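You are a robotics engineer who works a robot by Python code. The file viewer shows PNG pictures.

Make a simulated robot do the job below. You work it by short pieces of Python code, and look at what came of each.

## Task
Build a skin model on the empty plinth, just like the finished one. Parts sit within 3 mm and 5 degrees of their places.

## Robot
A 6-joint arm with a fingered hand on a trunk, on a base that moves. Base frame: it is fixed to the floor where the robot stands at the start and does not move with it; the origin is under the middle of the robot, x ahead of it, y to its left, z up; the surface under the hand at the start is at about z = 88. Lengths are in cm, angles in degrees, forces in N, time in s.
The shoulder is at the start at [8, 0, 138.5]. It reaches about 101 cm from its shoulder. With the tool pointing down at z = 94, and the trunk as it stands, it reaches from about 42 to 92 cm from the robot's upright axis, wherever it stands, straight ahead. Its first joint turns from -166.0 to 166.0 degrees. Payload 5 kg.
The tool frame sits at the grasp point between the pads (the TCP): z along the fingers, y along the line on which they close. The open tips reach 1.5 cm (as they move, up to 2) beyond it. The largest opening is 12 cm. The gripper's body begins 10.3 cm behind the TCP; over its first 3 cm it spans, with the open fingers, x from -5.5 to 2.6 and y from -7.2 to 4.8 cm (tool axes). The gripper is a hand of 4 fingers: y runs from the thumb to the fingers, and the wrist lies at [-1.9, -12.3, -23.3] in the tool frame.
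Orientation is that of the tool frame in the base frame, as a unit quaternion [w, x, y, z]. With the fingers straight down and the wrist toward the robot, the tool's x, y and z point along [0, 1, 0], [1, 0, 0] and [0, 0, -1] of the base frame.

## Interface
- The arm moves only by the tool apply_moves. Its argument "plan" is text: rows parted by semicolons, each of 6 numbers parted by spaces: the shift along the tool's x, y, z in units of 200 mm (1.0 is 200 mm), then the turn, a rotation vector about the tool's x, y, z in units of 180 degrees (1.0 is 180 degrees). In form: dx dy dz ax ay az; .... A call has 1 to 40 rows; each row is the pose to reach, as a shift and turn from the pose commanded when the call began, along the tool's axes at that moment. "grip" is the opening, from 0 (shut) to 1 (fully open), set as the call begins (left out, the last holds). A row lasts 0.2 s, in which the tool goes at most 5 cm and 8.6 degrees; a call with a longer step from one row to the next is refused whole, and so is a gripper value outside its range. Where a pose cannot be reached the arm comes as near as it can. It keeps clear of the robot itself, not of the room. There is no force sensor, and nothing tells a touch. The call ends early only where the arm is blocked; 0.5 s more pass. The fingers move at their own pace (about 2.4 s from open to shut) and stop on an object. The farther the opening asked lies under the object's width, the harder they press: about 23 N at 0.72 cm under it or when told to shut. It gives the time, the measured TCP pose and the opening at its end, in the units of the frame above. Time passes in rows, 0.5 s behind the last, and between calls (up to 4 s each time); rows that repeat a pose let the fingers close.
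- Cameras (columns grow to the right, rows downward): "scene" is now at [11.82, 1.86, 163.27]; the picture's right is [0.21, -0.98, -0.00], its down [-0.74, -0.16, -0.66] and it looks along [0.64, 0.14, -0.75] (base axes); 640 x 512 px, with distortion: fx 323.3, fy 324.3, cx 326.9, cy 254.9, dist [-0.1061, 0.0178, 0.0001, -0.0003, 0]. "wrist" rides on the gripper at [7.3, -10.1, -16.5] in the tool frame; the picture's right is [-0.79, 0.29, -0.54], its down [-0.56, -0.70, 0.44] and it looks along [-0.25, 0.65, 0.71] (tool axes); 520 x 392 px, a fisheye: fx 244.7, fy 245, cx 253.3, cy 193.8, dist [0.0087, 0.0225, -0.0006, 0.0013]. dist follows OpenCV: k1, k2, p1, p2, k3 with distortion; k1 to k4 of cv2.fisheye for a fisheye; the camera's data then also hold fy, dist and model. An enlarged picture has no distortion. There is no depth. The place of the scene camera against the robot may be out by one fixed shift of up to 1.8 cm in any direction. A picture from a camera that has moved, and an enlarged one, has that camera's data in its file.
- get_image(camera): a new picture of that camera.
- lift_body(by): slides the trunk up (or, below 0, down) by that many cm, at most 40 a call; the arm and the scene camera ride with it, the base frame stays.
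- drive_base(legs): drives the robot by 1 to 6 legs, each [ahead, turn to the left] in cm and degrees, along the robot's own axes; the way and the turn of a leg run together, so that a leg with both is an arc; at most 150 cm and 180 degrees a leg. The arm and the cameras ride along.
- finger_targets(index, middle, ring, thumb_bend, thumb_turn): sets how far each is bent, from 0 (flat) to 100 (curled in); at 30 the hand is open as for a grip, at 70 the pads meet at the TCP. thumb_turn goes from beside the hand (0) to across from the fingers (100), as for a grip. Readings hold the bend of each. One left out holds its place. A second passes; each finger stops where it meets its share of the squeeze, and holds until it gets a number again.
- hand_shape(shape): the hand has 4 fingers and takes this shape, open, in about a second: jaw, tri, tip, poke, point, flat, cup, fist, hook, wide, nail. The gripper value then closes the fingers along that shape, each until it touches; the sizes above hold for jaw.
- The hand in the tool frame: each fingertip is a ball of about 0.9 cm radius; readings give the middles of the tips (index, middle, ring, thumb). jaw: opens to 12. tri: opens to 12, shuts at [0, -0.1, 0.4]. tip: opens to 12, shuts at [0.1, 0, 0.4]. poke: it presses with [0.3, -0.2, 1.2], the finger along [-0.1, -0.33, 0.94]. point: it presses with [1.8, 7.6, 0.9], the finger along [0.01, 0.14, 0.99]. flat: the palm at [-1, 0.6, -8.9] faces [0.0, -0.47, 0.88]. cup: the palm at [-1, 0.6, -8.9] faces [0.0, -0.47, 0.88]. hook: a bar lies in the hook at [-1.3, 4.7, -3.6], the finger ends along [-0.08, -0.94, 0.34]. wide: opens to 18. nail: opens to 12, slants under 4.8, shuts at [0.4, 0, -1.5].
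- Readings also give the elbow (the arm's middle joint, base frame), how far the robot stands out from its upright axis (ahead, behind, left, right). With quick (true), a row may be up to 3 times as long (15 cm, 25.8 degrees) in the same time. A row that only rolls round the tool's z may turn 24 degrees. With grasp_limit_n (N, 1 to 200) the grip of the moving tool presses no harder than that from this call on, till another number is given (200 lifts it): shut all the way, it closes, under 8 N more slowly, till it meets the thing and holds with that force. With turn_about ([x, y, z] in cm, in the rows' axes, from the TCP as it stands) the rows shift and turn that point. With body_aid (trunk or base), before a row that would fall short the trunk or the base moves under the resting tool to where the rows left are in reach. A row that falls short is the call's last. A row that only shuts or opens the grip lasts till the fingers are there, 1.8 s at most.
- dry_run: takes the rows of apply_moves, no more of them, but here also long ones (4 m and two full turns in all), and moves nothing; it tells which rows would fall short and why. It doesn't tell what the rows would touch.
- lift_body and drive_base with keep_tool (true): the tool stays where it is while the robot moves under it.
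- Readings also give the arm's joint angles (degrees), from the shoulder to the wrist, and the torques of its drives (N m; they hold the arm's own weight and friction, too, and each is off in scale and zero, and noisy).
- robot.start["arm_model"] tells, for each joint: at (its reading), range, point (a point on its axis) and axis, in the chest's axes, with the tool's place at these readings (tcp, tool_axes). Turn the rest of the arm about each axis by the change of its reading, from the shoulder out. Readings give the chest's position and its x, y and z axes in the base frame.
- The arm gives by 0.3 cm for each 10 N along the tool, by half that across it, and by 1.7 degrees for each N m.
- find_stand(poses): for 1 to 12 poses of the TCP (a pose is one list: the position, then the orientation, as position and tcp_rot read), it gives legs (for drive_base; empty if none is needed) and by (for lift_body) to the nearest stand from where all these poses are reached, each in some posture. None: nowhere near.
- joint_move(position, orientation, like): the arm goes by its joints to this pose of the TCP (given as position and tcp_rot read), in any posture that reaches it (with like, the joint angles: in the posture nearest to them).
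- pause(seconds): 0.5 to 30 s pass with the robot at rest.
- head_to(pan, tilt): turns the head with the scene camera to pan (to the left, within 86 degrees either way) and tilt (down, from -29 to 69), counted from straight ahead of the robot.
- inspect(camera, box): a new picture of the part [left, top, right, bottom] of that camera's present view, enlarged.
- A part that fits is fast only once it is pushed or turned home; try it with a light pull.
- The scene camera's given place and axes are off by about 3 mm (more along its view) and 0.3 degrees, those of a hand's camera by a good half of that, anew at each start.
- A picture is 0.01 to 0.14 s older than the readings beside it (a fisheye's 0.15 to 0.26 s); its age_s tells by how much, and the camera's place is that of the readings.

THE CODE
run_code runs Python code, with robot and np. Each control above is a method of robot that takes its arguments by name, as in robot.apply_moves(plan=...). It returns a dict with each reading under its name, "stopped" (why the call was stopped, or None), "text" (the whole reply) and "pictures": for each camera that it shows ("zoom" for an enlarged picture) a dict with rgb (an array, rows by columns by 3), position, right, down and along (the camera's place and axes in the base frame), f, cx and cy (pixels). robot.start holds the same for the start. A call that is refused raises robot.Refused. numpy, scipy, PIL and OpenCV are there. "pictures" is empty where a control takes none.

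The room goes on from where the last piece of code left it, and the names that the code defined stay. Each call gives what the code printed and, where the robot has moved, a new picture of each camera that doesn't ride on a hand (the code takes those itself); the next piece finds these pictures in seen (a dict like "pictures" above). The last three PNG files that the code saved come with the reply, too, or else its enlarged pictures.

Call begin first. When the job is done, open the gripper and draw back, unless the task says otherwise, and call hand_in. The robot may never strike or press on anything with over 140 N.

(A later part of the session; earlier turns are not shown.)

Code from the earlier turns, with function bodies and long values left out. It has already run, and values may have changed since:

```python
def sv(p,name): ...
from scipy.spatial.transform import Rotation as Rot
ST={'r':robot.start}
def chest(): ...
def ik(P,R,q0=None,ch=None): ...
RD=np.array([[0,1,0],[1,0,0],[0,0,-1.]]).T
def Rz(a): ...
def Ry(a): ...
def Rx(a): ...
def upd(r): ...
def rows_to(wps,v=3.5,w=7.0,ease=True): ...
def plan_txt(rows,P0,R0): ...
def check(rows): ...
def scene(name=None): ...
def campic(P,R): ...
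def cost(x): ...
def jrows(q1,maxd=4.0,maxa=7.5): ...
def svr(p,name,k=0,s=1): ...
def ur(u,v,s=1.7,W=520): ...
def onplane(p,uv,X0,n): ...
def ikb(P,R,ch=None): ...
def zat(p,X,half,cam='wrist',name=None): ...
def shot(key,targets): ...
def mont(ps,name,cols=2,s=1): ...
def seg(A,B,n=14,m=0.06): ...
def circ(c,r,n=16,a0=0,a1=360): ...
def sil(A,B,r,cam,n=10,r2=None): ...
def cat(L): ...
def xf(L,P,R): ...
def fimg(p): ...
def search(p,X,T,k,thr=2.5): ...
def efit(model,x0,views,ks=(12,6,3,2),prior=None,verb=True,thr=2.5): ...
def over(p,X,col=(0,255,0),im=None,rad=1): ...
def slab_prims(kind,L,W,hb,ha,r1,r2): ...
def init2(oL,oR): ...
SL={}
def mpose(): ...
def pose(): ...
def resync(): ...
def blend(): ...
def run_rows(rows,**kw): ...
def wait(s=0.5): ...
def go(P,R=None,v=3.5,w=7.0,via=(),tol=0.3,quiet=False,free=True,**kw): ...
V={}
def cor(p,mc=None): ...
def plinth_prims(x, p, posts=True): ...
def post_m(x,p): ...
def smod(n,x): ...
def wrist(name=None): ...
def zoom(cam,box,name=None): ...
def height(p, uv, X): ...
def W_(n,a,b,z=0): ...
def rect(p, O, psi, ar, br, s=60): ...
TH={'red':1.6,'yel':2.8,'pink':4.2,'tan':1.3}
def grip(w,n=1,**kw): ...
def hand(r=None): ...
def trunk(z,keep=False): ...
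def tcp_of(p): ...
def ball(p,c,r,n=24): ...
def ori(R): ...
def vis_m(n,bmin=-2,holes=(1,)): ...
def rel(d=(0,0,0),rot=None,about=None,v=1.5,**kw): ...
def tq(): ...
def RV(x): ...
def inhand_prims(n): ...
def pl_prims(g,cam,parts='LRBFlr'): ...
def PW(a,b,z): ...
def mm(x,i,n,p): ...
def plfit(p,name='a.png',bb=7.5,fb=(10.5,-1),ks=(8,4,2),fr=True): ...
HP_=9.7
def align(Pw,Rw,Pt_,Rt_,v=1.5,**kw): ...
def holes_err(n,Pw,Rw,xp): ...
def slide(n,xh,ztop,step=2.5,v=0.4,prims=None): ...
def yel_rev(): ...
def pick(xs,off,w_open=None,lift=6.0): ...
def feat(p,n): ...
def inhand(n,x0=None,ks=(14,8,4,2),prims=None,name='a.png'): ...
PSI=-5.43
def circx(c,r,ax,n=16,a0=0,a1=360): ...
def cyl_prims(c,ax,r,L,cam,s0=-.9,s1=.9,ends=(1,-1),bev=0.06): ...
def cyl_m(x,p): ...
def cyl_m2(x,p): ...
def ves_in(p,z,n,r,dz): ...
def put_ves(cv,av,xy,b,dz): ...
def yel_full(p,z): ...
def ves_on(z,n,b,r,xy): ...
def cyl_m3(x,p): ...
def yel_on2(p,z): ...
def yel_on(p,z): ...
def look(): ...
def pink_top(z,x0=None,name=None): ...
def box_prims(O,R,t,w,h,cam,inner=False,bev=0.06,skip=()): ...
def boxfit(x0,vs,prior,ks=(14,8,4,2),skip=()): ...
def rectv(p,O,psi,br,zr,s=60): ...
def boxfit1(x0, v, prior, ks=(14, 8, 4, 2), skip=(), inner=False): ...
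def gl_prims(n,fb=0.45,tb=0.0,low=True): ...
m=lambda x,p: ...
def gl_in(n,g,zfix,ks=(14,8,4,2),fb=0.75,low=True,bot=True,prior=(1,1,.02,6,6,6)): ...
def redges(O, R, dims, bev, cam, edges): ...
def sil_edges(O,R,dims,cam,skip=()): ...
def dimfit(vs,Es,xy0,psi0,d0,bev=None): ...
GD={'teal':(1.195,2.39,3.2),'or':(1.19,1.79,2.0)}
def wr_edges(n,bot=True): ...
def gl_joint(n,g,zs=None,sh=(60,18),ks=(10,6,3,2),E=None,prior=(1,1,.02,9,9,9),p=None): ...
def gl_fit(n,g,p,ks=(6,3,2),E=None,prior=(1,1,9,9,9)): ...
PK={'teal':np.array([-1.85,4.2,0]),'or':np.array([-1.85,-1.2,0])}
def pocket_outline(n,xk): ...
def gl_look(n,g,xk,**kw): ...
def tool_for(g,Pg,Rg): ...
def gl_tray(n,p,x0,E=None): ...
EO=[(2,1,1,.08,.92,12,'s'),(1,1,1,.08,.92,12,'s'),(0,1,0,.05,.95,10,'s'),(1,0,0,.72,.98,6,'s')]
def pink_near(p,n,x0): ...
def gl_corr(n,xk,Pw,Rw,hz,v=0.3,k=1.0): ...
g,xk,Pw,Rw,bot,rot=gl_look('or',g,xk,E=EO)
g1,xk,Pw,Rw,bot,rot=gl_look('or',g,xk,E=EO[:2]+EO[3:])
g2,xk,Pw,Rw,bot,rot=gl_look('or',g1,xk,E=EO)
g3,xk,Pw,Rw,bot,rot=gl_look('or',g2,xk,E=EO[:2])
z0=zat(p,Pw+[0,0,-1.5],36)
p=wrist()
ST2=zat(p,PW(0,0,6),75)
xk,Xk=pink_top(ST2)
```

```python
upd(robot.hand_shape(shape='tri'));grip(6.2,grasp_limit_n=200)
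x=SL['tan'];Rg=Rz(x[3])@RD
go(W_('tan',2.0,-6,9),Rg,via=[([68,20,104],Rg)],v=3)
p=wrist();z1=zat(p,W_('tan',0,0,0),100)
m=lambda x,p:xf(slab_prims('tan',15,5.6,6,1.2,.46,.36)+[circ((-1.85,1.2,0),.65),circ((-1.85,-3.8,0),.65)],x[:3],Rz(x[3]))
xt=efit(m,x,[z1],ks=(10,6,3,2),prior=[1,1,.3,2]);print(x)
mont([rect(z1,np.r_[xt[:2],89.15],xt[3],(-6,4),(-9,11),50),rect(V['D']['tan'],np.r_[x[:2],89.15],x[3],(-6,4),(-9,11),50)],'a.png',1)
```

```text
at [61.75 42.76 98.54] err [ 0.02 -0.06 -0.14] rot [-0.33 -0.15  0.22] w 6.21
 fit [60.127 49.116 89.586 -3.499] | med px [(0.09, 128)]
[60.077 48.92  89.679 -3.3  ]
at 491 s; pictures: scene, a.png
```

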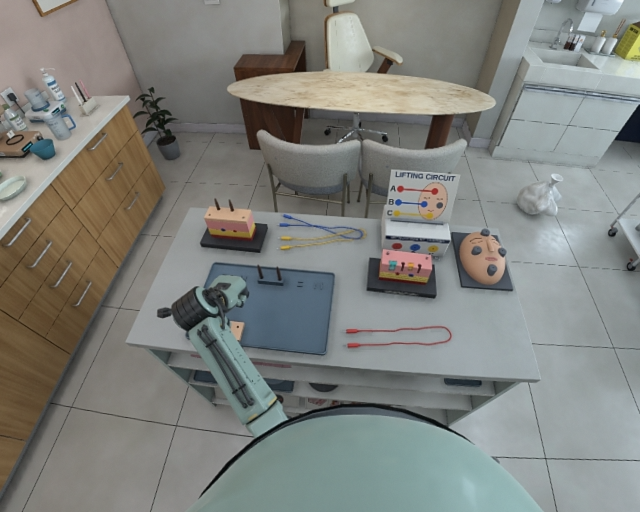

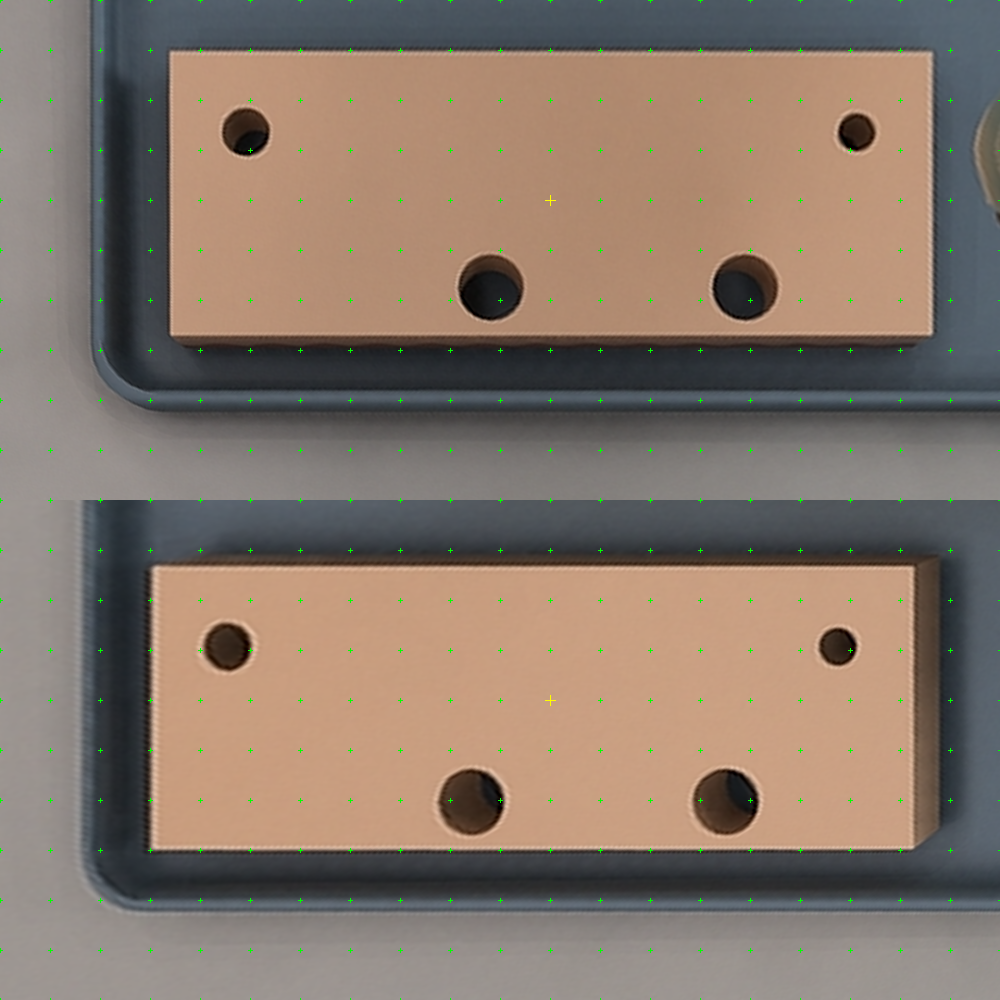

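```python
grip(6.8)
go(W_('tan',0.3,0,4),Rg,v=1.5)
def tan_view(x0,ks=(12,8,4,2)):
    p=wrist();z=zat(p,x0[:3]+Rz(x0[3])@[0,3,0],90)
    m=lambda x,p:xf(vis_m('tan',-3)[:3]+[seg((-2.8,7.5,0),(-2.8,2.5,0),12),circ((-1.85,1.2,0),.65,10,-60,120)],x[:3],Rz(x[3]))
    x=efit(m,x0,[z],ks=ks,prior=[2,2,.1,9]);return x,p,over(z,m(x,z)[0])
xt,p,im0=tan_view(SL['tan']);Pt,Rt=tcp_of(p);Rs=Rz(xt[3])
d=xt[:3]+Rs@[0.3,0,1.05]-Pt;print(d)
rel(d,v=0.6,free=False);tq();hand()
rel(Rs@[1.5,0,0],v=0.2,free=False);tq()
rel(Rs@[0.3,0,-0.55],v=0.15,free=False);tq()
rel(Rs@[0.7,0,0],v=0.2,free=False);hand()
x1=xt.copy();x1[:3]+=Rs@[2.2,0,0]
xt,p,im1=tan_view(x1,ks=(24,16,8,4,2));mont([im0,im1],'a.png')
```

```text
at [60.28 48.83 93.72] err [-0.1  -0.07  0.04] rot [-0.33 -0.15  0.22] w 6.68
 fit [60.002 49.086 89.543 -3.472] | med px [(0.1, 74)]
[ 0.159  0.078 -3.148]
at [60.4  49.03 90.7 ] err [-0.12  0.06  0.16] rot [-0.18  0.12  0.26] w 6.73
torques [0.44, 10.98, 0.81, 9.59, -0.18, 0.83, -0.47]
tri w 6.73 tips [[1.15, 4.25, 0.45], [-1.11, 4.29, 0.4], [-3.3, -0.76, -6.58], [-0.03, -4.42, 0.37]] bend [47.0, 48.0, 95.0, 48.0, 100.0]
at [61.75 48.94 90.62] err [-0.26  0.06  0.08] rot [-0.09  0.36  0.18] w 6.62
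torques [1.36, 11.05, 0.25, 8.88, -0.93, 0.97, -0.51]
at [62.12 49.01 90.49] err [-0.19  0.15  0.5 ] rot [0.17 0.76 0.18] w 6.82
torques [1.07, 8.35, 0.65, 5.58, -0.42, 0.68, -0.52]
at [62.7  48.86 90.56] err [-0.31  0.04  0.57] rot [0.09 0.84 0.01] w 6.77
tri w 6.77 tips [[1.15, 4.25, 0.45], [-1.11, 4.29, 0.4], [-3.3, -0.76, -6.58], [-0.01, -4.45, 0.38]] bend [47.0, 48.0, 95.0, 48.0, 100.0]
 fit [61.988 48.906 89.542 -5.319] | med px [(0.09, 74)]
at 503 s; pictures: scene, a.png
```

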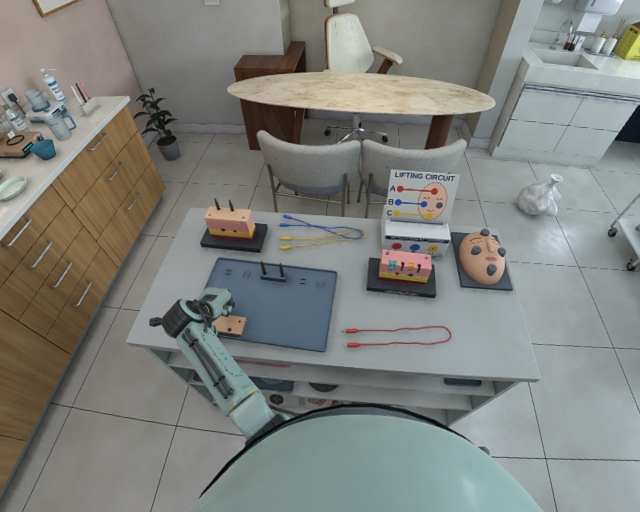

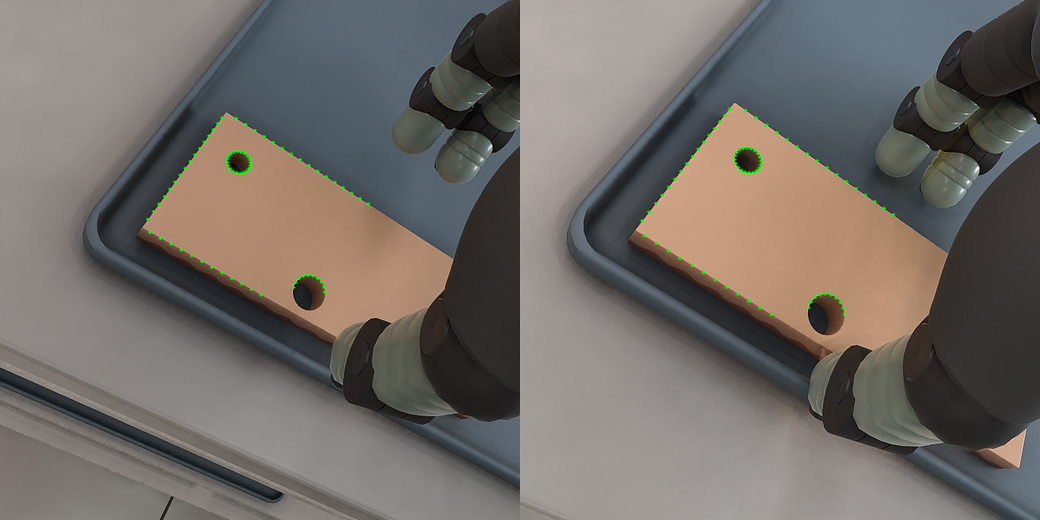

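```python
rel([0,0,3.5],v=0.6);tq()
grip(2.2)
xt,p,im0=tan_view(xt);Pt,Rt=tcp_of(p);Rs=Rz(xt[3])
def rimview(p,xt):
    z=zat(p,xt[:3]+Rz(xt[3])@[-2,4,0],100);return rect(z,np.r_[xt[:2],89.15],xt[3],(-7,4),(0,11),45)
r0=rimview(p,xt)
d=xt[:3]+Rs@[0.5,0,1.9]-Pt;rel(d,v=0.6,free=False);tq()
for i in range(3):
    rel([0,0,-0.17],v=0.1,free=False);tq()
```

```text
at [62.92 48.75 93.41] err [-0.09 -0.07 -0.08] rot [-0.18 -0.04  0.18] w 6.66
torques [0.28, 13.34, 0.47, 10.47, -0.31, 1.01, -0.39]
 fit [62.011 48.957 89.192 -6.78 ] | med px [(0.1, 34)]
at [62.73 48.88 91.21] err [0.08 0.08 0.11] rot [-0.14 -0.03  0.14] w 2.14
torques [0.49, 12.01, 0.53, 10.84, -0.28, 0.77, -0.47]
at [62.73 48.88 91.19] err [0.08 0.08 0.26] rot [ 0.09 -0.28  0.14] w 2.13
torques [0.11, 11.05, 0.46, 8.4, 0.11, 0.53, -0.56]
at [62.66 48.73 91.13] err [ 0.01 -0.07  0.37] rot [ 0.34 -0.05  0.14] w 2.01
torques [0.23, 9.99, 0.5, 6.34, 0.29, 0.36, -0.53]
at [62.69 48.8  91.1 ] err [ 0.04 -0.    0.51] rot [0.43 0.35 0.06] w 2.27
torques [-0.17, 8.65, 0.08, 6.34, 0.64, 0.17, -0.54]
at 513 s; pictures: scene, 857_zoom.png, 858_zoom.png
```

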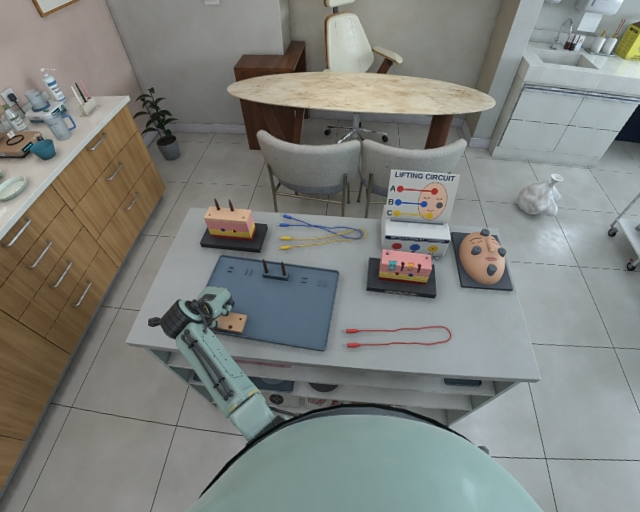

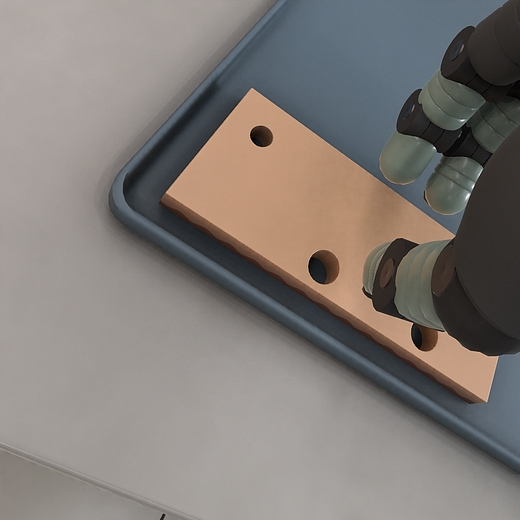

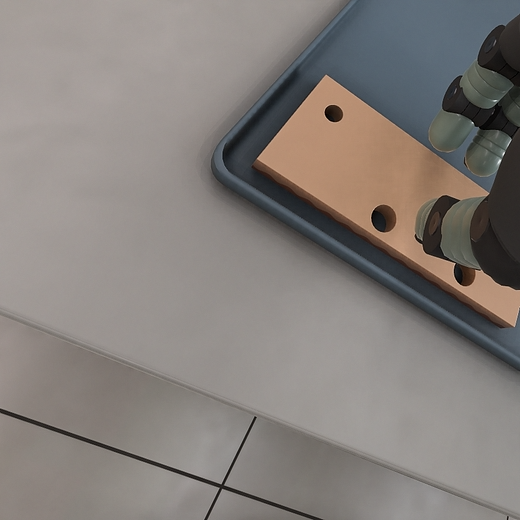

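```python
rel([0,0,0.37],v=0.1,free=False);tq()
xt,p,im0=tan_view(np.r_[62.3,48.85,89.66,-6.5],ks=(20,14,8,4,2));r0=rimview(p,xt);Rs=Rz(xt[3])
rel(Rs@[0.7,0,0],v=0.15,free=False);tq()
x1=xt.copy();x1[:3]+=Rs@[0.5,0,0]
xt,p,im1=tan_view(x1,ks=(20,14,8,4,2));r1=rimview(p,xt)
mont([im0,im1,r0,r1],'a.png',2,0.8)
```

```text
at [62.65 48.81 91.12] err [0.   0.01 0.16] rot [ 0.18 -0.21  0.14] w 2.09
torques [0.38, 10.76, 0.53, 9.02, 0.16, 0.46, -0.53]
 fit [61.644 48.88  90.32  -6.819] | med px [(0.14, 40)]
at [63.3  48.64 90.93] err [-0.04 -0.08 -0.03] rot [ 0.18  0.12 -0.02] w 2.08
torques [-0.79, 12.47, 0.75, 9.0, -0.01, 0.71, -0.43]
 fit [63.087 48.733 89.511 -6.714] | med px [(0.07, 70)]
at 517 s; pictures: scene, a.png
```

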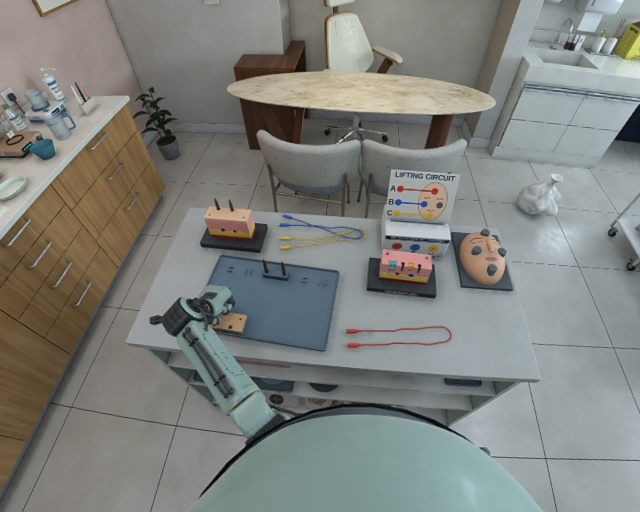

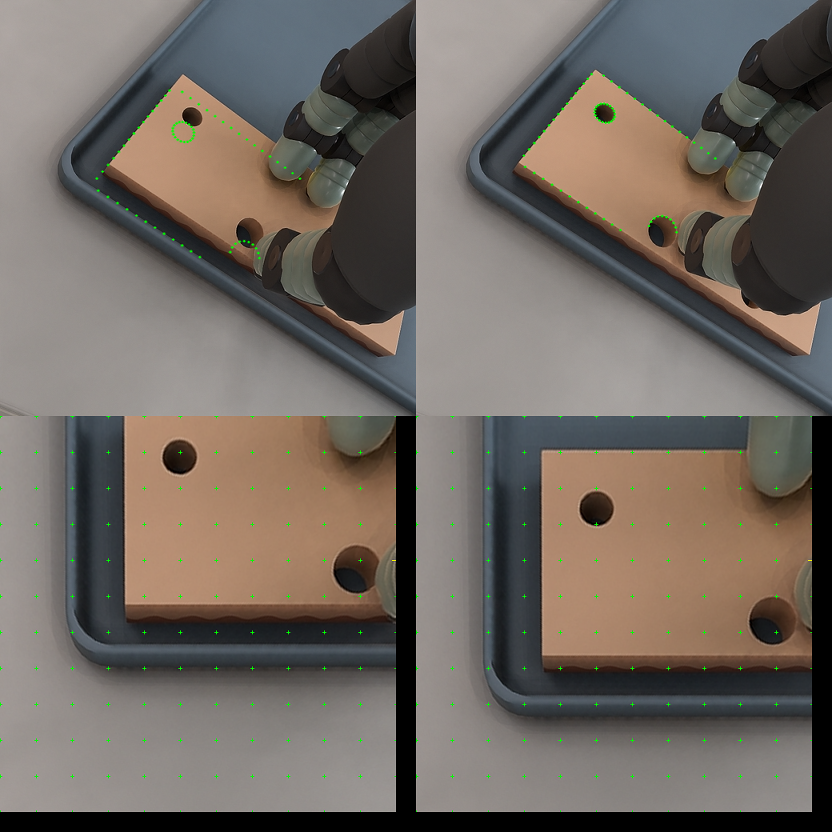

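```python
rel([0,0,3.0],v=0.5)
upd(robot.hand_shape(shape='tip'));grip(0.6);hand()
def tan_view(x0,ks=(12,8,4,2),full=False):
    p=wrist();z=zat(p,x0[:3]+Rz(x0[3])@[0,3,0],90)
    P=[seg((-2.8,7.5,0),(2.8,7.5,0),16),seg((2.8,7.5,0),(2.8,3,0),14),circ((1.2,6,0),.46,20),seg((-2.8,7.5,0),(-2.8,3,0),12)]
    m=lambda x,p:xf(P,np.r_[x[:2],89.62],Rz(x[2]))
    x=efit(m,np.r_[x0[:2],x0[3]],[z],ks=ks);return np.r_[x[:2],89.62,x[2]],p,over(z,m(x,z)[0])
xt,p,im0=tan_view(xt,ks=(20,14,8,4,2));Rs=Rz(xt[3]);Pt,Rt=tcp_of(p)
t=np.array(ST['r']['fingertips']);ti=t[0];print(Pt,ori(Rt))
Q=Rz(xt[3]-ori(Rt)[2]);H=xt[:3]+Rs@[-1.85,1.2,0.62]
rel(H+[0,0,1.0]-(Pt+Q@Rt@ti),rot=Q,v=0.8)
xt,p,im0=tan_view(xt);Pt,Rt=tcp_of(p);Rs=Rz(xt[3])
print('index',Rs.T@(Pt+Rt@ti-xt[:3]),'thumb',Rs.T@(Pt+Rt@t[3]-xt[:3]));tq()
mont([im0,rimview(p,xt)],'a.png')
```

```text
at [63.25 48.7  94.  ] err [-0.09 -0.02  0.04] rot [0.02 0.12 0.14] w 2.31
tip w 0.49 tips [[0.26, 1.24, 0.37], [-1.06, -0.38, -5.62], [-3.29, -0.84, -6.55], [0.0, -1.26, 0.41]] bend [67.0, 93.0, 95.0, 69.0, 100.0]
 fit [62.955 48.738 -6.522] | med px [(0.09, 62)]
[63.184 48.758 94.012] [-0.04  0.07 -3.05]
at [60.1  49.9  91.48] err [-0.03 -0.08 -0.09] rot [-0.06  0.02 -0.31] w 0.49
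 fit [63.039 48.705 -6.685] | med px [(0.21, 62)]
index [-1.864  1.134  1.624] thumb [-4.365  0.884  1.584]
torques [0.22, 13.07, 0.29, 10.78, -0.44, 0.73, -0.45]
at 526 s; pictures: scene, a.png
```

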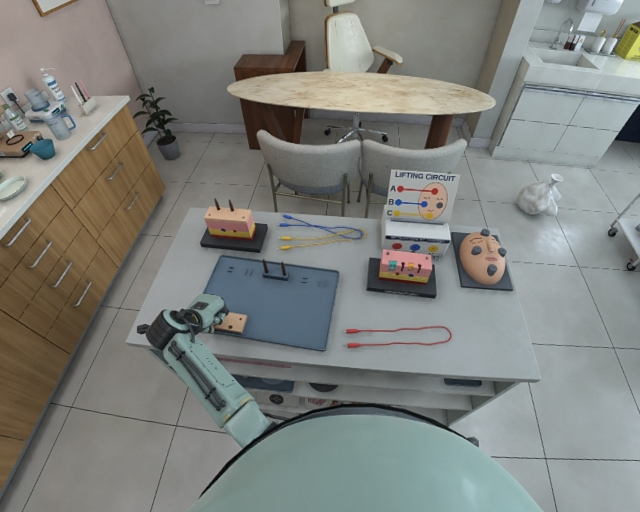

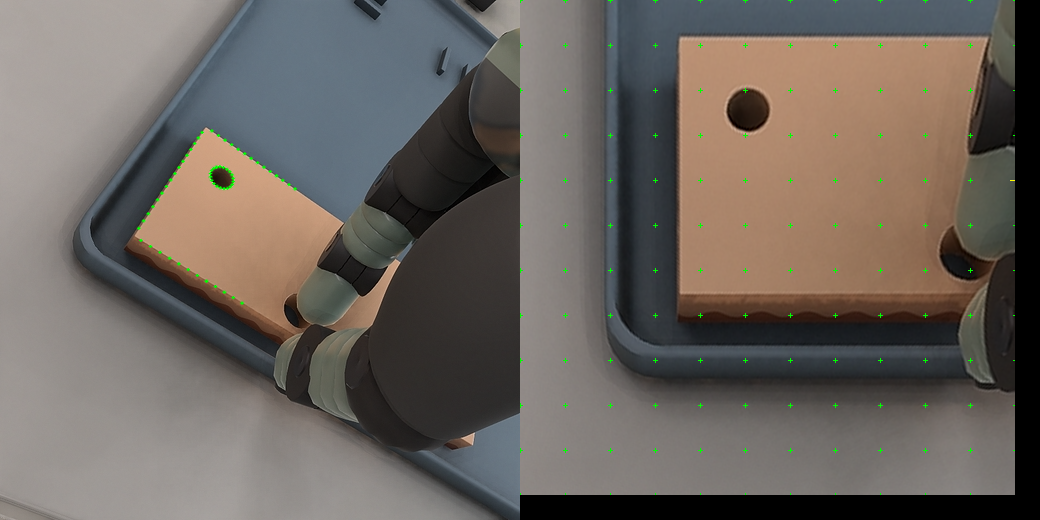

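```python
grip(0,n=2,grasp_limit_n=2);hand();t=np.array(ST['r']['fingertips']);Pt,Rt=tcp_of(wrist())
ti=Rs.T@(Pt+Rt@t[0]-xt[:3]);print(ti,Rs.T@(Pt+Rt@t[3]-xt[:3]))
rel(Rs@[-1.85-ti[0],1.2-ti[1],0.85-ti[2]],v=0.25,free=False);tq()
for i in range(5):
    rel([0,0,-0.11],v=0.1,free=False);tq()
    if ST['r']['joint torques'][3]<8.8: break
hand();r0=rimview(wrist(),xt)
grip(1.2,grasp_limit_n=200);hand();tq()
x1=xt.copy();x1[:3]+=Rs@[0.4,0,0];xt,p,im0=tan_view(x1,ks=(20,14,8,4,2))
mont([r0,rimview(p,xt)],'a.png')
```

```text
tip w 0.0 tips [[0.29, 0.78, 0.65], [-1.04, -0.4, -5.71], [-3.32, -0.82, -6.71], [0.05, -0.96, 0.43]] bend [67.0, 94.0, 96.0, 70.0, 100.0]
[-2.324  1.167  1.356] [-4.065  0.934  1.576]
at [60.49 50.04 91.03] err [-0.11  0.1  -0.01] rot [-0.05  0.01 -0.25] w 0.0
torques [0.46, 12.25, -0.26, 10.74, -0.35, 0.82, -0.49]
at [60.67 50.   90.93] err [ 0.07  0.06 -0.  ] rot [ 0.03  0.09 -0.25] w 0.0
torques [0.49, 12.73, 0.55, 10.15, -0.57, 0.68, -0.44]
at [60.63 50.04 90.89] err [0.03 0.1  0.07] rot [ 0.03  0.09 -0.25] w 0.0
torques [0.76, 11.59, 0.54, 9.31, -0.24, 0.6, -0.4]
at [60.51 50.03 90.94] err [-0.09  0.09  0.23] rot [ 0.03  0.09 -0.25] w 0.0
torques [0.45, 11.68, 0.59, 8.9, -0.35, 0.62, -0.41]
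at [60.43 50.05 90.93] err [-0.17  0.11  0.33] rot [ 0.03  0.09 -0.25] w 0.0
torques [1.17, 10.62, 0.76, 8.06, -0.42, 0.43, -0.49]
tip w 0.0 tips [[0.32, 0.4, 0.46], [-1.09, -0.42, -5.99], [-3.29, -0.8, -7.06], [-0.14, -0.99, 0.43]] bend [68.0, 95.0, 97.0, 70.0, 100.0]
tip w 1.29 tips [[0.2, 1.6, 0.45], [-1.15, -0.32, -5.55], [-3.32, -0.91, -6.62], [-0.03, -1.53, 0.32]] bend [64.0, 93.0, 95.0, 66.0, 100.0]
torques [0.23, 12.65, 0.08, 9.33, -0.19, 0.69, -0.45]
 fit [ 63.782  48.537 -10.625] | med px [(0.2, 62)]
at 537 s; pictures: scene, a.png
```

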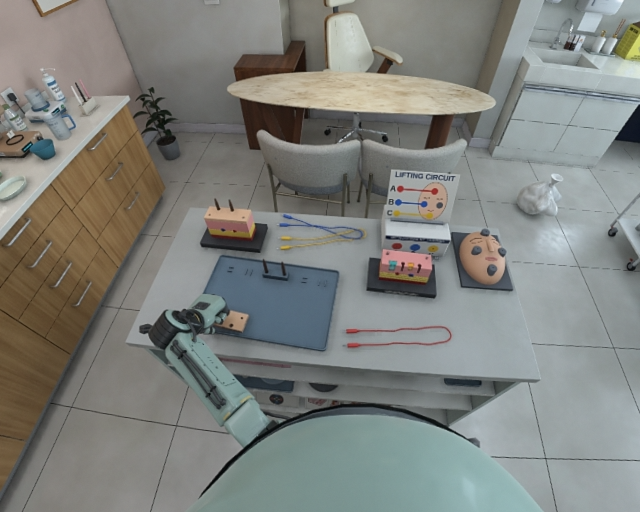

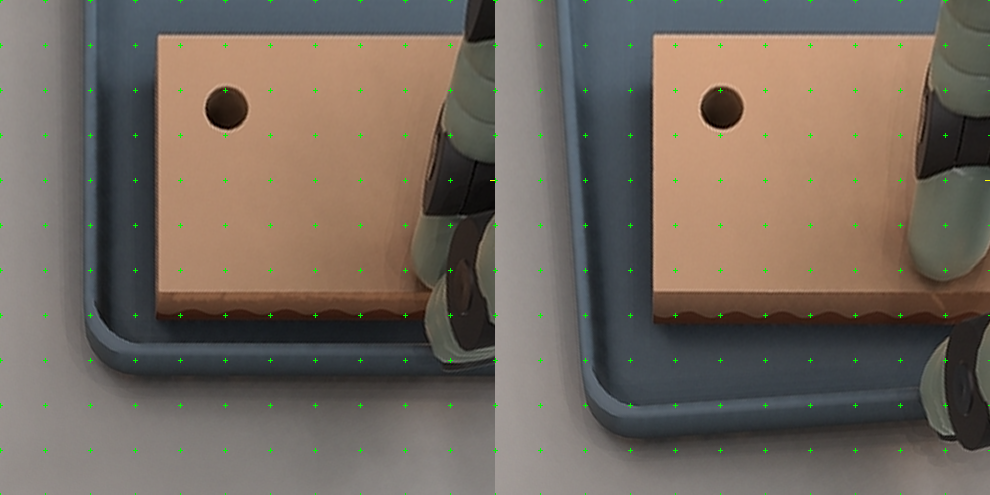

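```python
grip(2.5);tq();grip(3.8);hand();tq()
rel([0,0,3.0],v=0.4)
x1=xt.copy();x1[:3]+=Rs@[1.2,0,0];x1[3]-=5
p=wrist();z=zat(p,x1[:3],110)
mont([z,rect(z,np.r_[x1[:2],89.62],x1[3],(-8,5),(-9,11),35)],'a.png')
```

```text
torques [0.02, 12.52, 0.09, 10.1, -0.28, 0.5, -0.54]
tip w 4.02 tips [[0.05, 2.99, 0.48], [-1.15, -0.32, -5.55], [-3.32, -0.91, -6.62], [0.0, -2.91, 0.44]] bend [55.0, 93.0, 95.0, 57.0, 100.0]
torques [-0.35, 11.92, 0.69, 9.92, -0.2, 0.54, -0.55]
at [60.55 50.04 93.58] err [-0.05  0.1  -0.02] rot [-0.05  0.01 -0.25] w 3.8
at 543 s; pictures: scene, a.png
```

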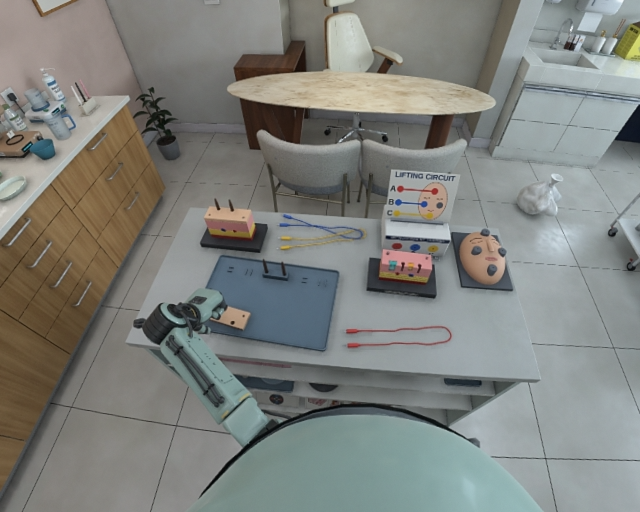

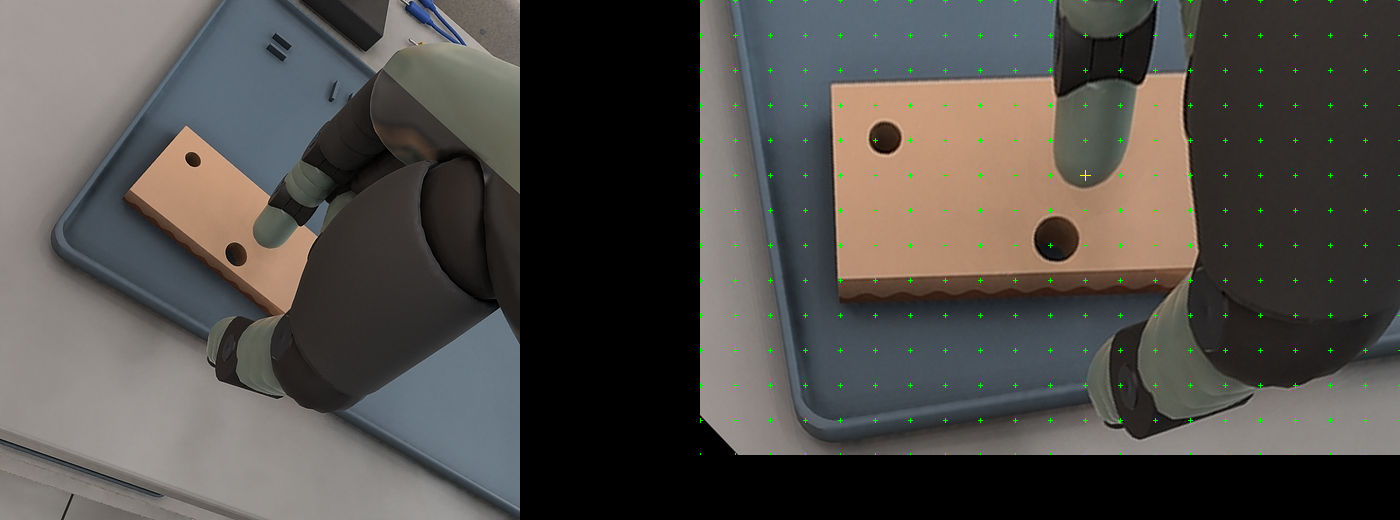

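```python
x1[:3]+=Rz(x1[3])@[0.05,-0.3,0];x1[3]+=1.8
upd(robot.hand_shape(shape='tri'));grip(6.5)
go(x1[:3]+[0,0,3.8],Rz(x1[3])@RD,v=1.5)
xt,p,im0=tan_view(x1,ks=(20,12,6,3,2));Rs=Rz(xt[3]);Pt,Rt=tcp_of(p)
d=xt[:3]+Rs@[0.03,0.05,0.65]-Pt;rel(d,rot=Rz(xt[3]-ori(Rt)[2]),v=0.6,free=False);tq();t0=ST['r']['joint torques'][3]
for i in range(6):
    rel([0,0,-0.11],v=0.1,free=False);tq()
    if ST['r']['joint torques'][3]<t0-1.3: break
hand()
grip(0,n=3);hand();tq()
p=wrist();mont([im0,zat(p,pose()[0]+[0,2,0],90)],'a.png')
```

```text
at [64.88 48.15 93.38] err [-0.06  0.06 -0.04] rot [-0.05  0.25  0.27] w 6.56
 fit [ 64.973  48.112 -13.704] | med px [(0.11, 62)]
at [65.07 48.03 90.13] err [ 0.04 -0.02 -0.1 ] rot [-0.15 -0.03 -0.03] w 6.56
torques [-0.1, 13.82, 0.1, 11.37, -0.41, 0.67, -0.47]
at [65.02 48.02 90.  ] err [-0.01 -0.03 -0.12] rot [-0.15 -0.03 -0.03] w 6.56
torques [0.12, 14.37, 0.47, 11.14, -0.5, 0.67, -0.52]
at [64.95 48.02 89.98] err [-0.08 -0.03 -0.03] rot [-0.15 -0.03 -0.03] w 6.56
torques [0.79, 14.3, 0.61, 10.92, -0.48, 0.69, -0.45]
at [65.01 47.98 89.88] err [-0.02 -0.07 -0.02] rot [-0.17 -0.19 -0.03] w 6.5
torques [0.1, 13.87, -0.05, 10.47, -0.43, 0.63, -0.47]
at [65.01 47.99 89.85] err [-0.02 -0.06  0.06] rot [-0.01 -0.21 -0.03] w 6.51
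torques [0.29, 13.04, 0.34, 9.52, -0.2, 0.35, -0.53]
tri w 6.51 tips [[1.13, 4.02, 0.51], [-1.07, 4.19, 0.54], [-3.27, -0.88, -6.46], [0.01, -4.28, 0.41]] bend [48.0, 48.0, 95.0, 48.0, 100.0]
tri w 4.89 tips [[1.22, 3.34, 0.49], [-1.14, 3.29, 0.41], [-3.31, -0.73, -7.23], [0.12, -3.6, 0.3]] bend [54.0, 54.0, 99.0, 55.0, 100.0]
torques [0.24, 12.82, 0.38, 9.0, -0.01, 0.4, -0.56]
at 556 s; pictures: scene, a.png
```

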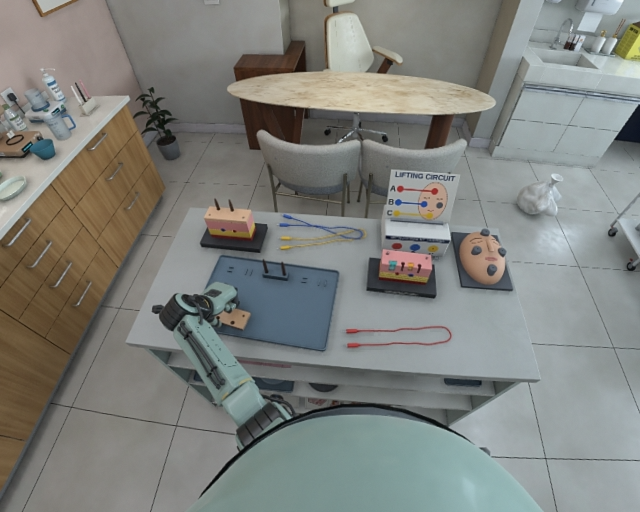

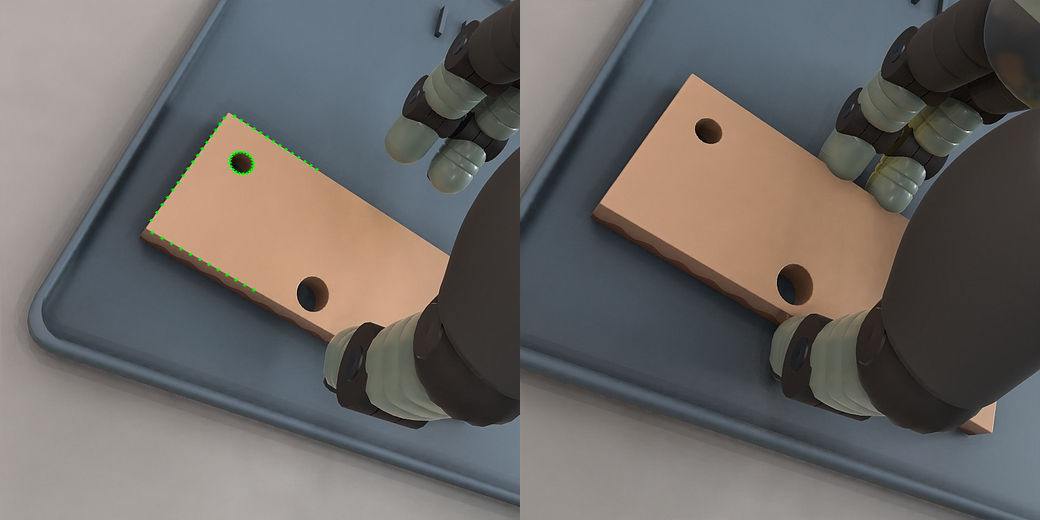

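```python
rel([0,0,0.8],v=0.2);hand()
xh,Pw,Rw,p=inhand('tan',np.array([-0.1,-0.05,-0.25,0,0,0]),ks=(14,8,4,2))
wait(4);hand()
xh,Pw,Rw,p=inhand('tan',xh,ks=(8,4,2))
```

```text
at [65.08 47.94 90.5 ] err [ 0.05 -0.11 -0.09] rot [-0.15 -0.03 -0.03] w 4.85
tri w 4.85 tips [[1.12, 3.28, 0.48], [-1.14, 3.29, 0.41], [-3.32, -0.46, -7.8], [0.09, -3.62, 0.28]] bend [54.0, 54.0, 100.0, 55.0, 100.0]
 fit [-0.075 -0.129 -0.36   0.208  0.175  0.253] | med px [(0.09, 86), (0.81, 11), (0.1, 17)]
 world [64.855 47.814 90.23 ] [  0.14   0.06 -13.5 ]
tri w 4.85 tips [[1.12, 3.28, 0.48], [-1.14, 3.29, 0.41], [-3.32, -0.46, -7.8], [0.09, -3.62, 0.28]] bend [54.0, 54.0, 100.0, 55.0, 100.0]
 fit [-0.078 -0.14  -0.357  0.245  0.168  0.458] | med px [(0.13, 86), (0.57, 10), (0.1, 16)]
 world [64.85  47.806 90.232] [  0.18   0.06 -13.29]
at 562 s; pictures: scene, a.png
```

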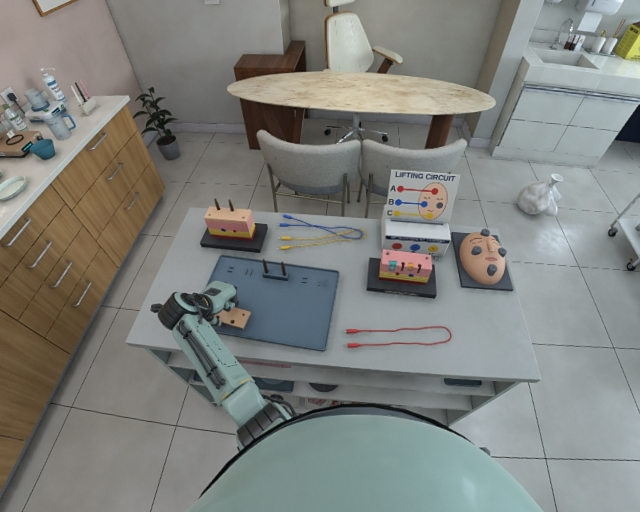

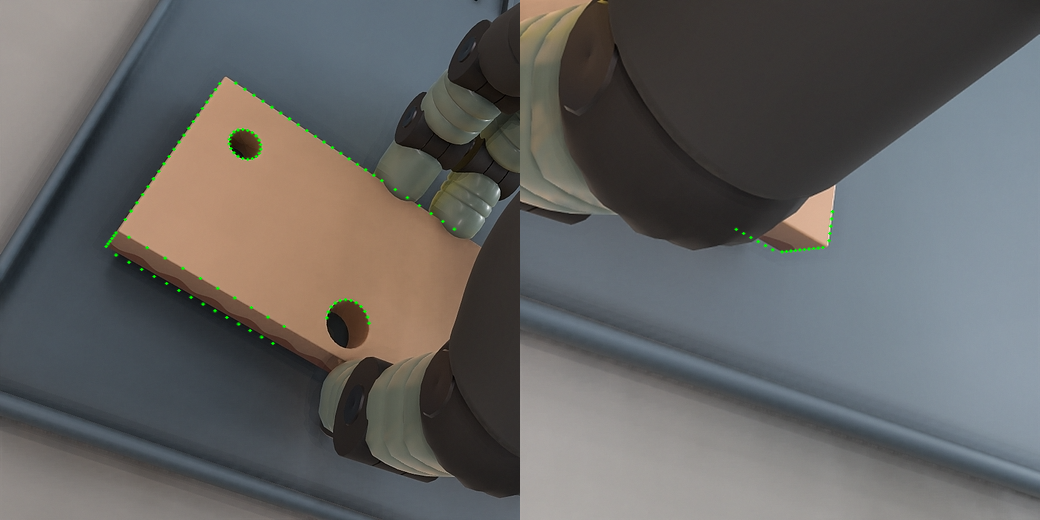

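```python
TH['tan']=1.25
Rg=Rz(PSI)@RD
go([66,24,93.5],Rg,v=1.4,w=3,via=[([65,47.5,92.5],pose()[1])])
xh,Pw,Rw,p=inhand('tan',xh,ks=(8,4,2),name='b.png')
go(PW(-3.0,0.15,HP_+1.65+1.0),Rg,v=1.4,w=3,via=[([70,5,97],Rg),(PW(-9,0.5,12.5),Rg)])
xh,Pw,Rw,p=inhand('tan',xh,ks=(8,4,2),name='b.png');xp=plfit(p,'c.png',bb=9.0,fb=(10.5,-5));print(holes_err('tan',Pw,Rw,xp))
```

```text
at [66.01 24.09 93.46] err [ 0.01  0.09 -0.04] rot [ 0.25  0.07 -0.41] w 4.85
 fit [-0.054 -0.132 -0.394 -0.145 -0.181  0.002] | med px [(0.16, 85), (1.05, 20), (0.06, 18)]
 world [65.849 23.939 93.034] [ 0.07 -0.14 -5.72]
at [ 78.18  -6.43 102.86] err [ 0.03 -0.02 -0.06] rot [0.25 0.07 0.16] w 4.85
 fit [-0.062 -0.13  -0.387  0.033  0.131  0.033] | med px [(0.15, 85), (0.85, 16), (0.19, 18)]
 world [ 78.207  -6.539 102.345] [ 0.22  0.11 -5.21]
 fit [81.27  -6.861 90.442 -5.408] | med px [(0.13, 45), (0.09, 29)]
 hole bottoms rel. to post feet [[-3.103, 0.041, 10.673], [-3.061, 0.041, 10.628]]
[[-3.103  0.041 10.673]
 [-3.061  0.041 10.628]]
at 574 s; pictures: scene, b.png, c.png
```

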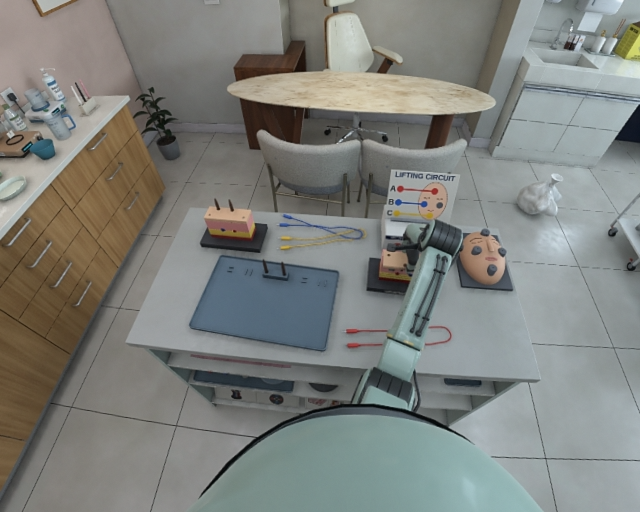

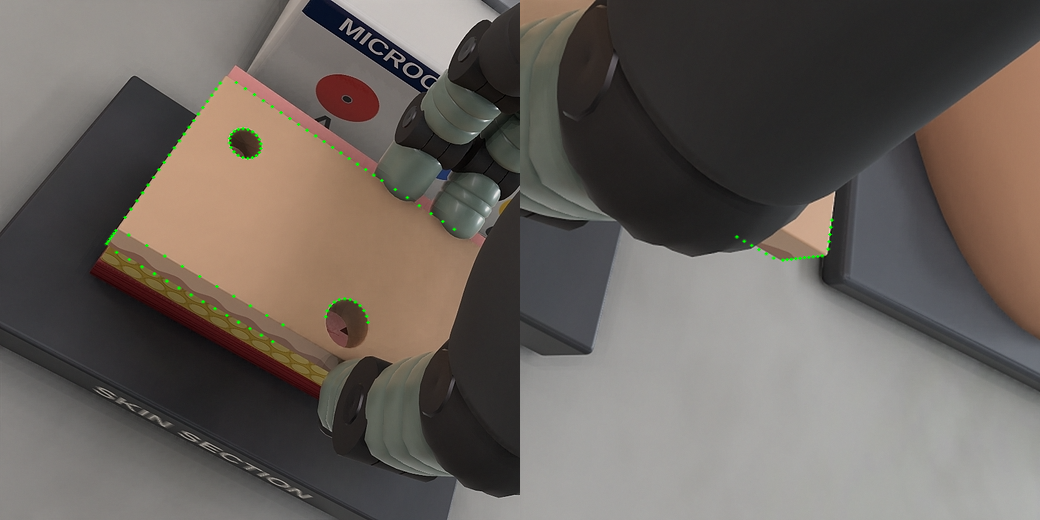

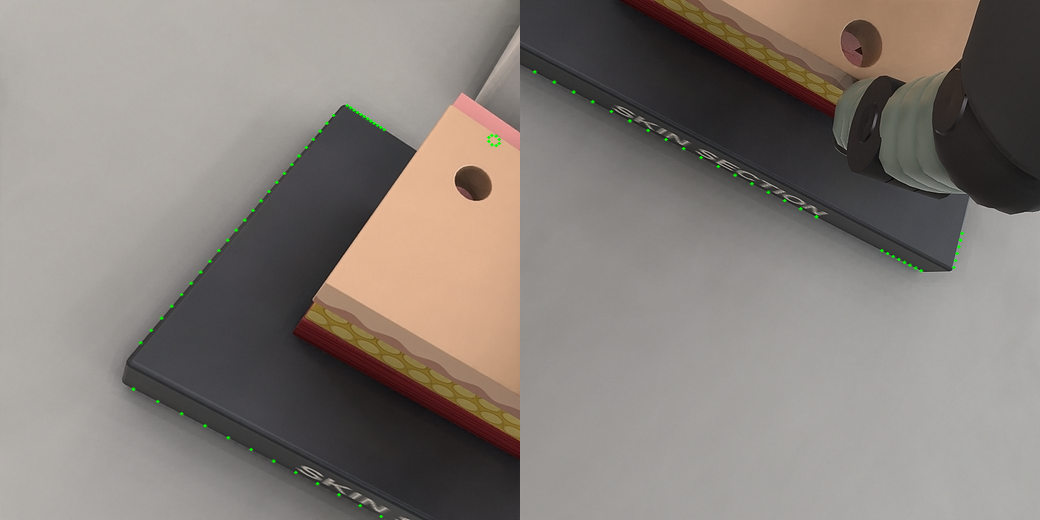

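```python
align(Pw,Rw,xp[:3]+[-0.03,0,HP_+TH['tan']+0.45],Rz(xp[3]-0.15),v=0.8)
xh,Pw,Rw,p=inhand('tan',xh,ks=(8,4,2),name='b.png');xp=plfit(p,'c.png',bb=9.5,fb=(10.5,-7));he=holes_err('tan',Pw,Rw,xp)
```

```text
shift [ 3.033 -0.322 -0.503] turn [-0.23 -0.09 -0.35]
at [ 81.16  -6.85 102.35] err [-0.03 -0.12 -0.05] rot [-0.01 -0.41 -0.09] w 4.85
 fit [-0.031 -0.132 -0.43  -0.425 -0.332 -0.202] | med px [(0.21, 86), (0.49, 20), (0.12, 19)]
 world [ 81.155  -6.936 102.044] [-0.58 -0.79 -5.93]
 fit [81.142 -6.978 90.615 -5.386] | med px [(0.15, 47), (0.37, 32)]
 hole bottoms rel. to post feet [[0.083, 0.019, 10.135], [-0.032, 0.02, 10.256]]
at 576 s; pictures: scene, b.png, c.png
```

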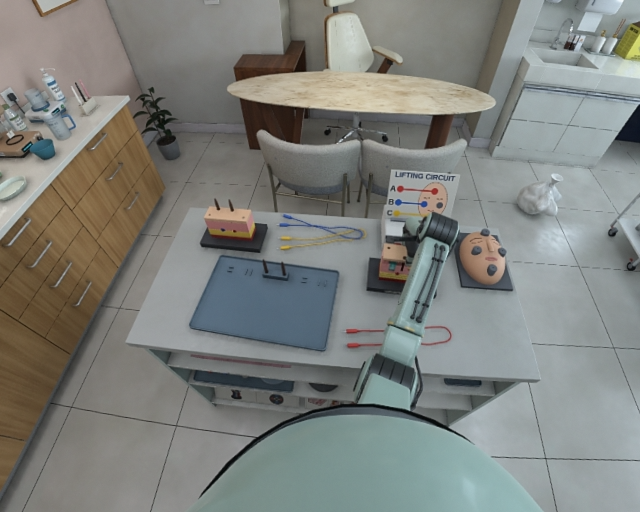

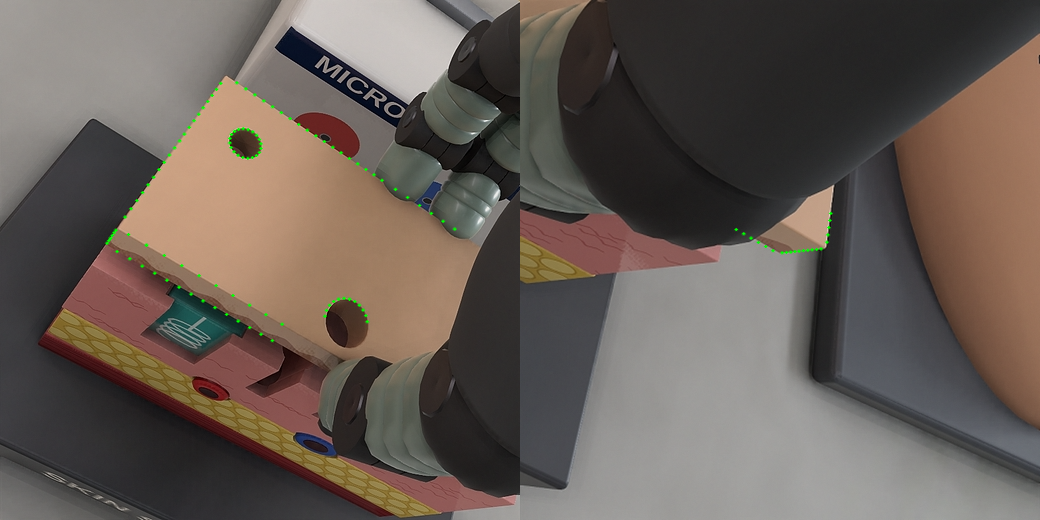

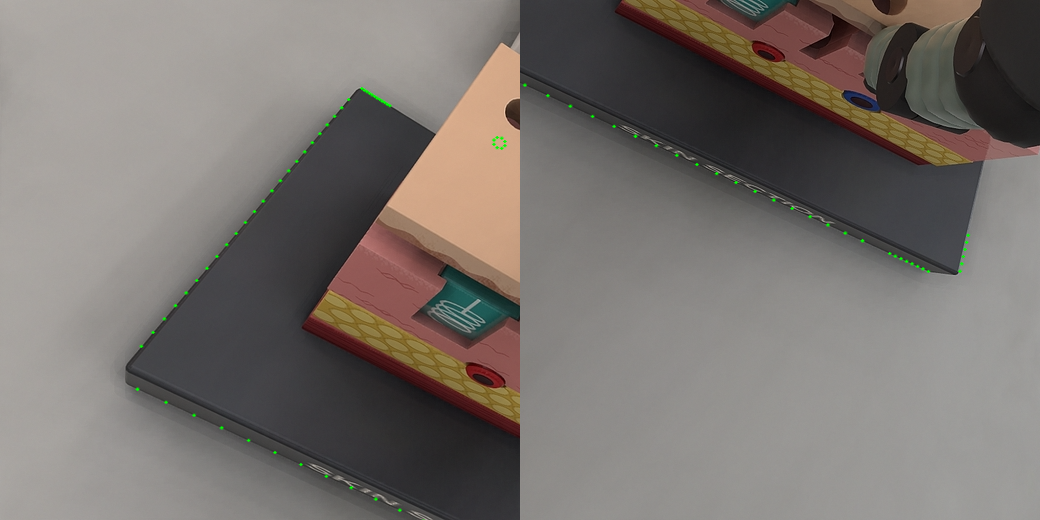

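```python
rel(Rz(PSI)@[-0.03,-0.01,0],rot=Rz(0.15),quiet=True);tq()
rel([0,0,-0.9],v=0.12,free=False);tq()
x2,Pw,Rw,p=inhand('tan',xh,ks=(8,4,2),name='b.png')
if np.abs(x2-xh)[:3].max()<0.2 and np.abs(x2-xh)[3:].max()<2:
    rel([0,0,-0.72],v=0.12,free=False);tq()
    x2,Pw,Rw,p=inhand('tan',xh,ks=(8,4,2),name='b.png')
```

```text
torques [0.11, 18.17, 0.42, 11.85, 1.03, 1.37, -0.37]
at [ 81.23  -6.72 101.44] err [ 0.08  0.06 -0.05] rot [-0.01 -0.26 -0.02] w 4.85
torques [0.05, 17.58, 0.25, 11.92, 1.03, 1.23, -0.39]
 fit [-0.018 -0.12  -0.443 -1.18  -0.694 -0.365] | med px [(0.33, 80), (0.25, 19), (0.15, 18)]
 world [ 81.042  -6.785 101.145] [-1.32 -1.03 -6.01]
at [ 81.26  -6.79 100.7 ] err [ 0.11 -0.01 -0.07] rot [-0.   -0.26 -0.18] w 4.85
torques [0.24, 18.02, 0.62, 11.99, 1.0, 1.28, -0.38]
 fit [-0.02  -0.12  -0.438 -0.856 -0.622 -0.397] | med px [(0.31, 81), (0.28, 20), (0.09, 19)]
 world [ 81.144  -6.825 100.279] [-0.97 -0.97 -6.07]
at 581 s; pictures: scene, b.png
```

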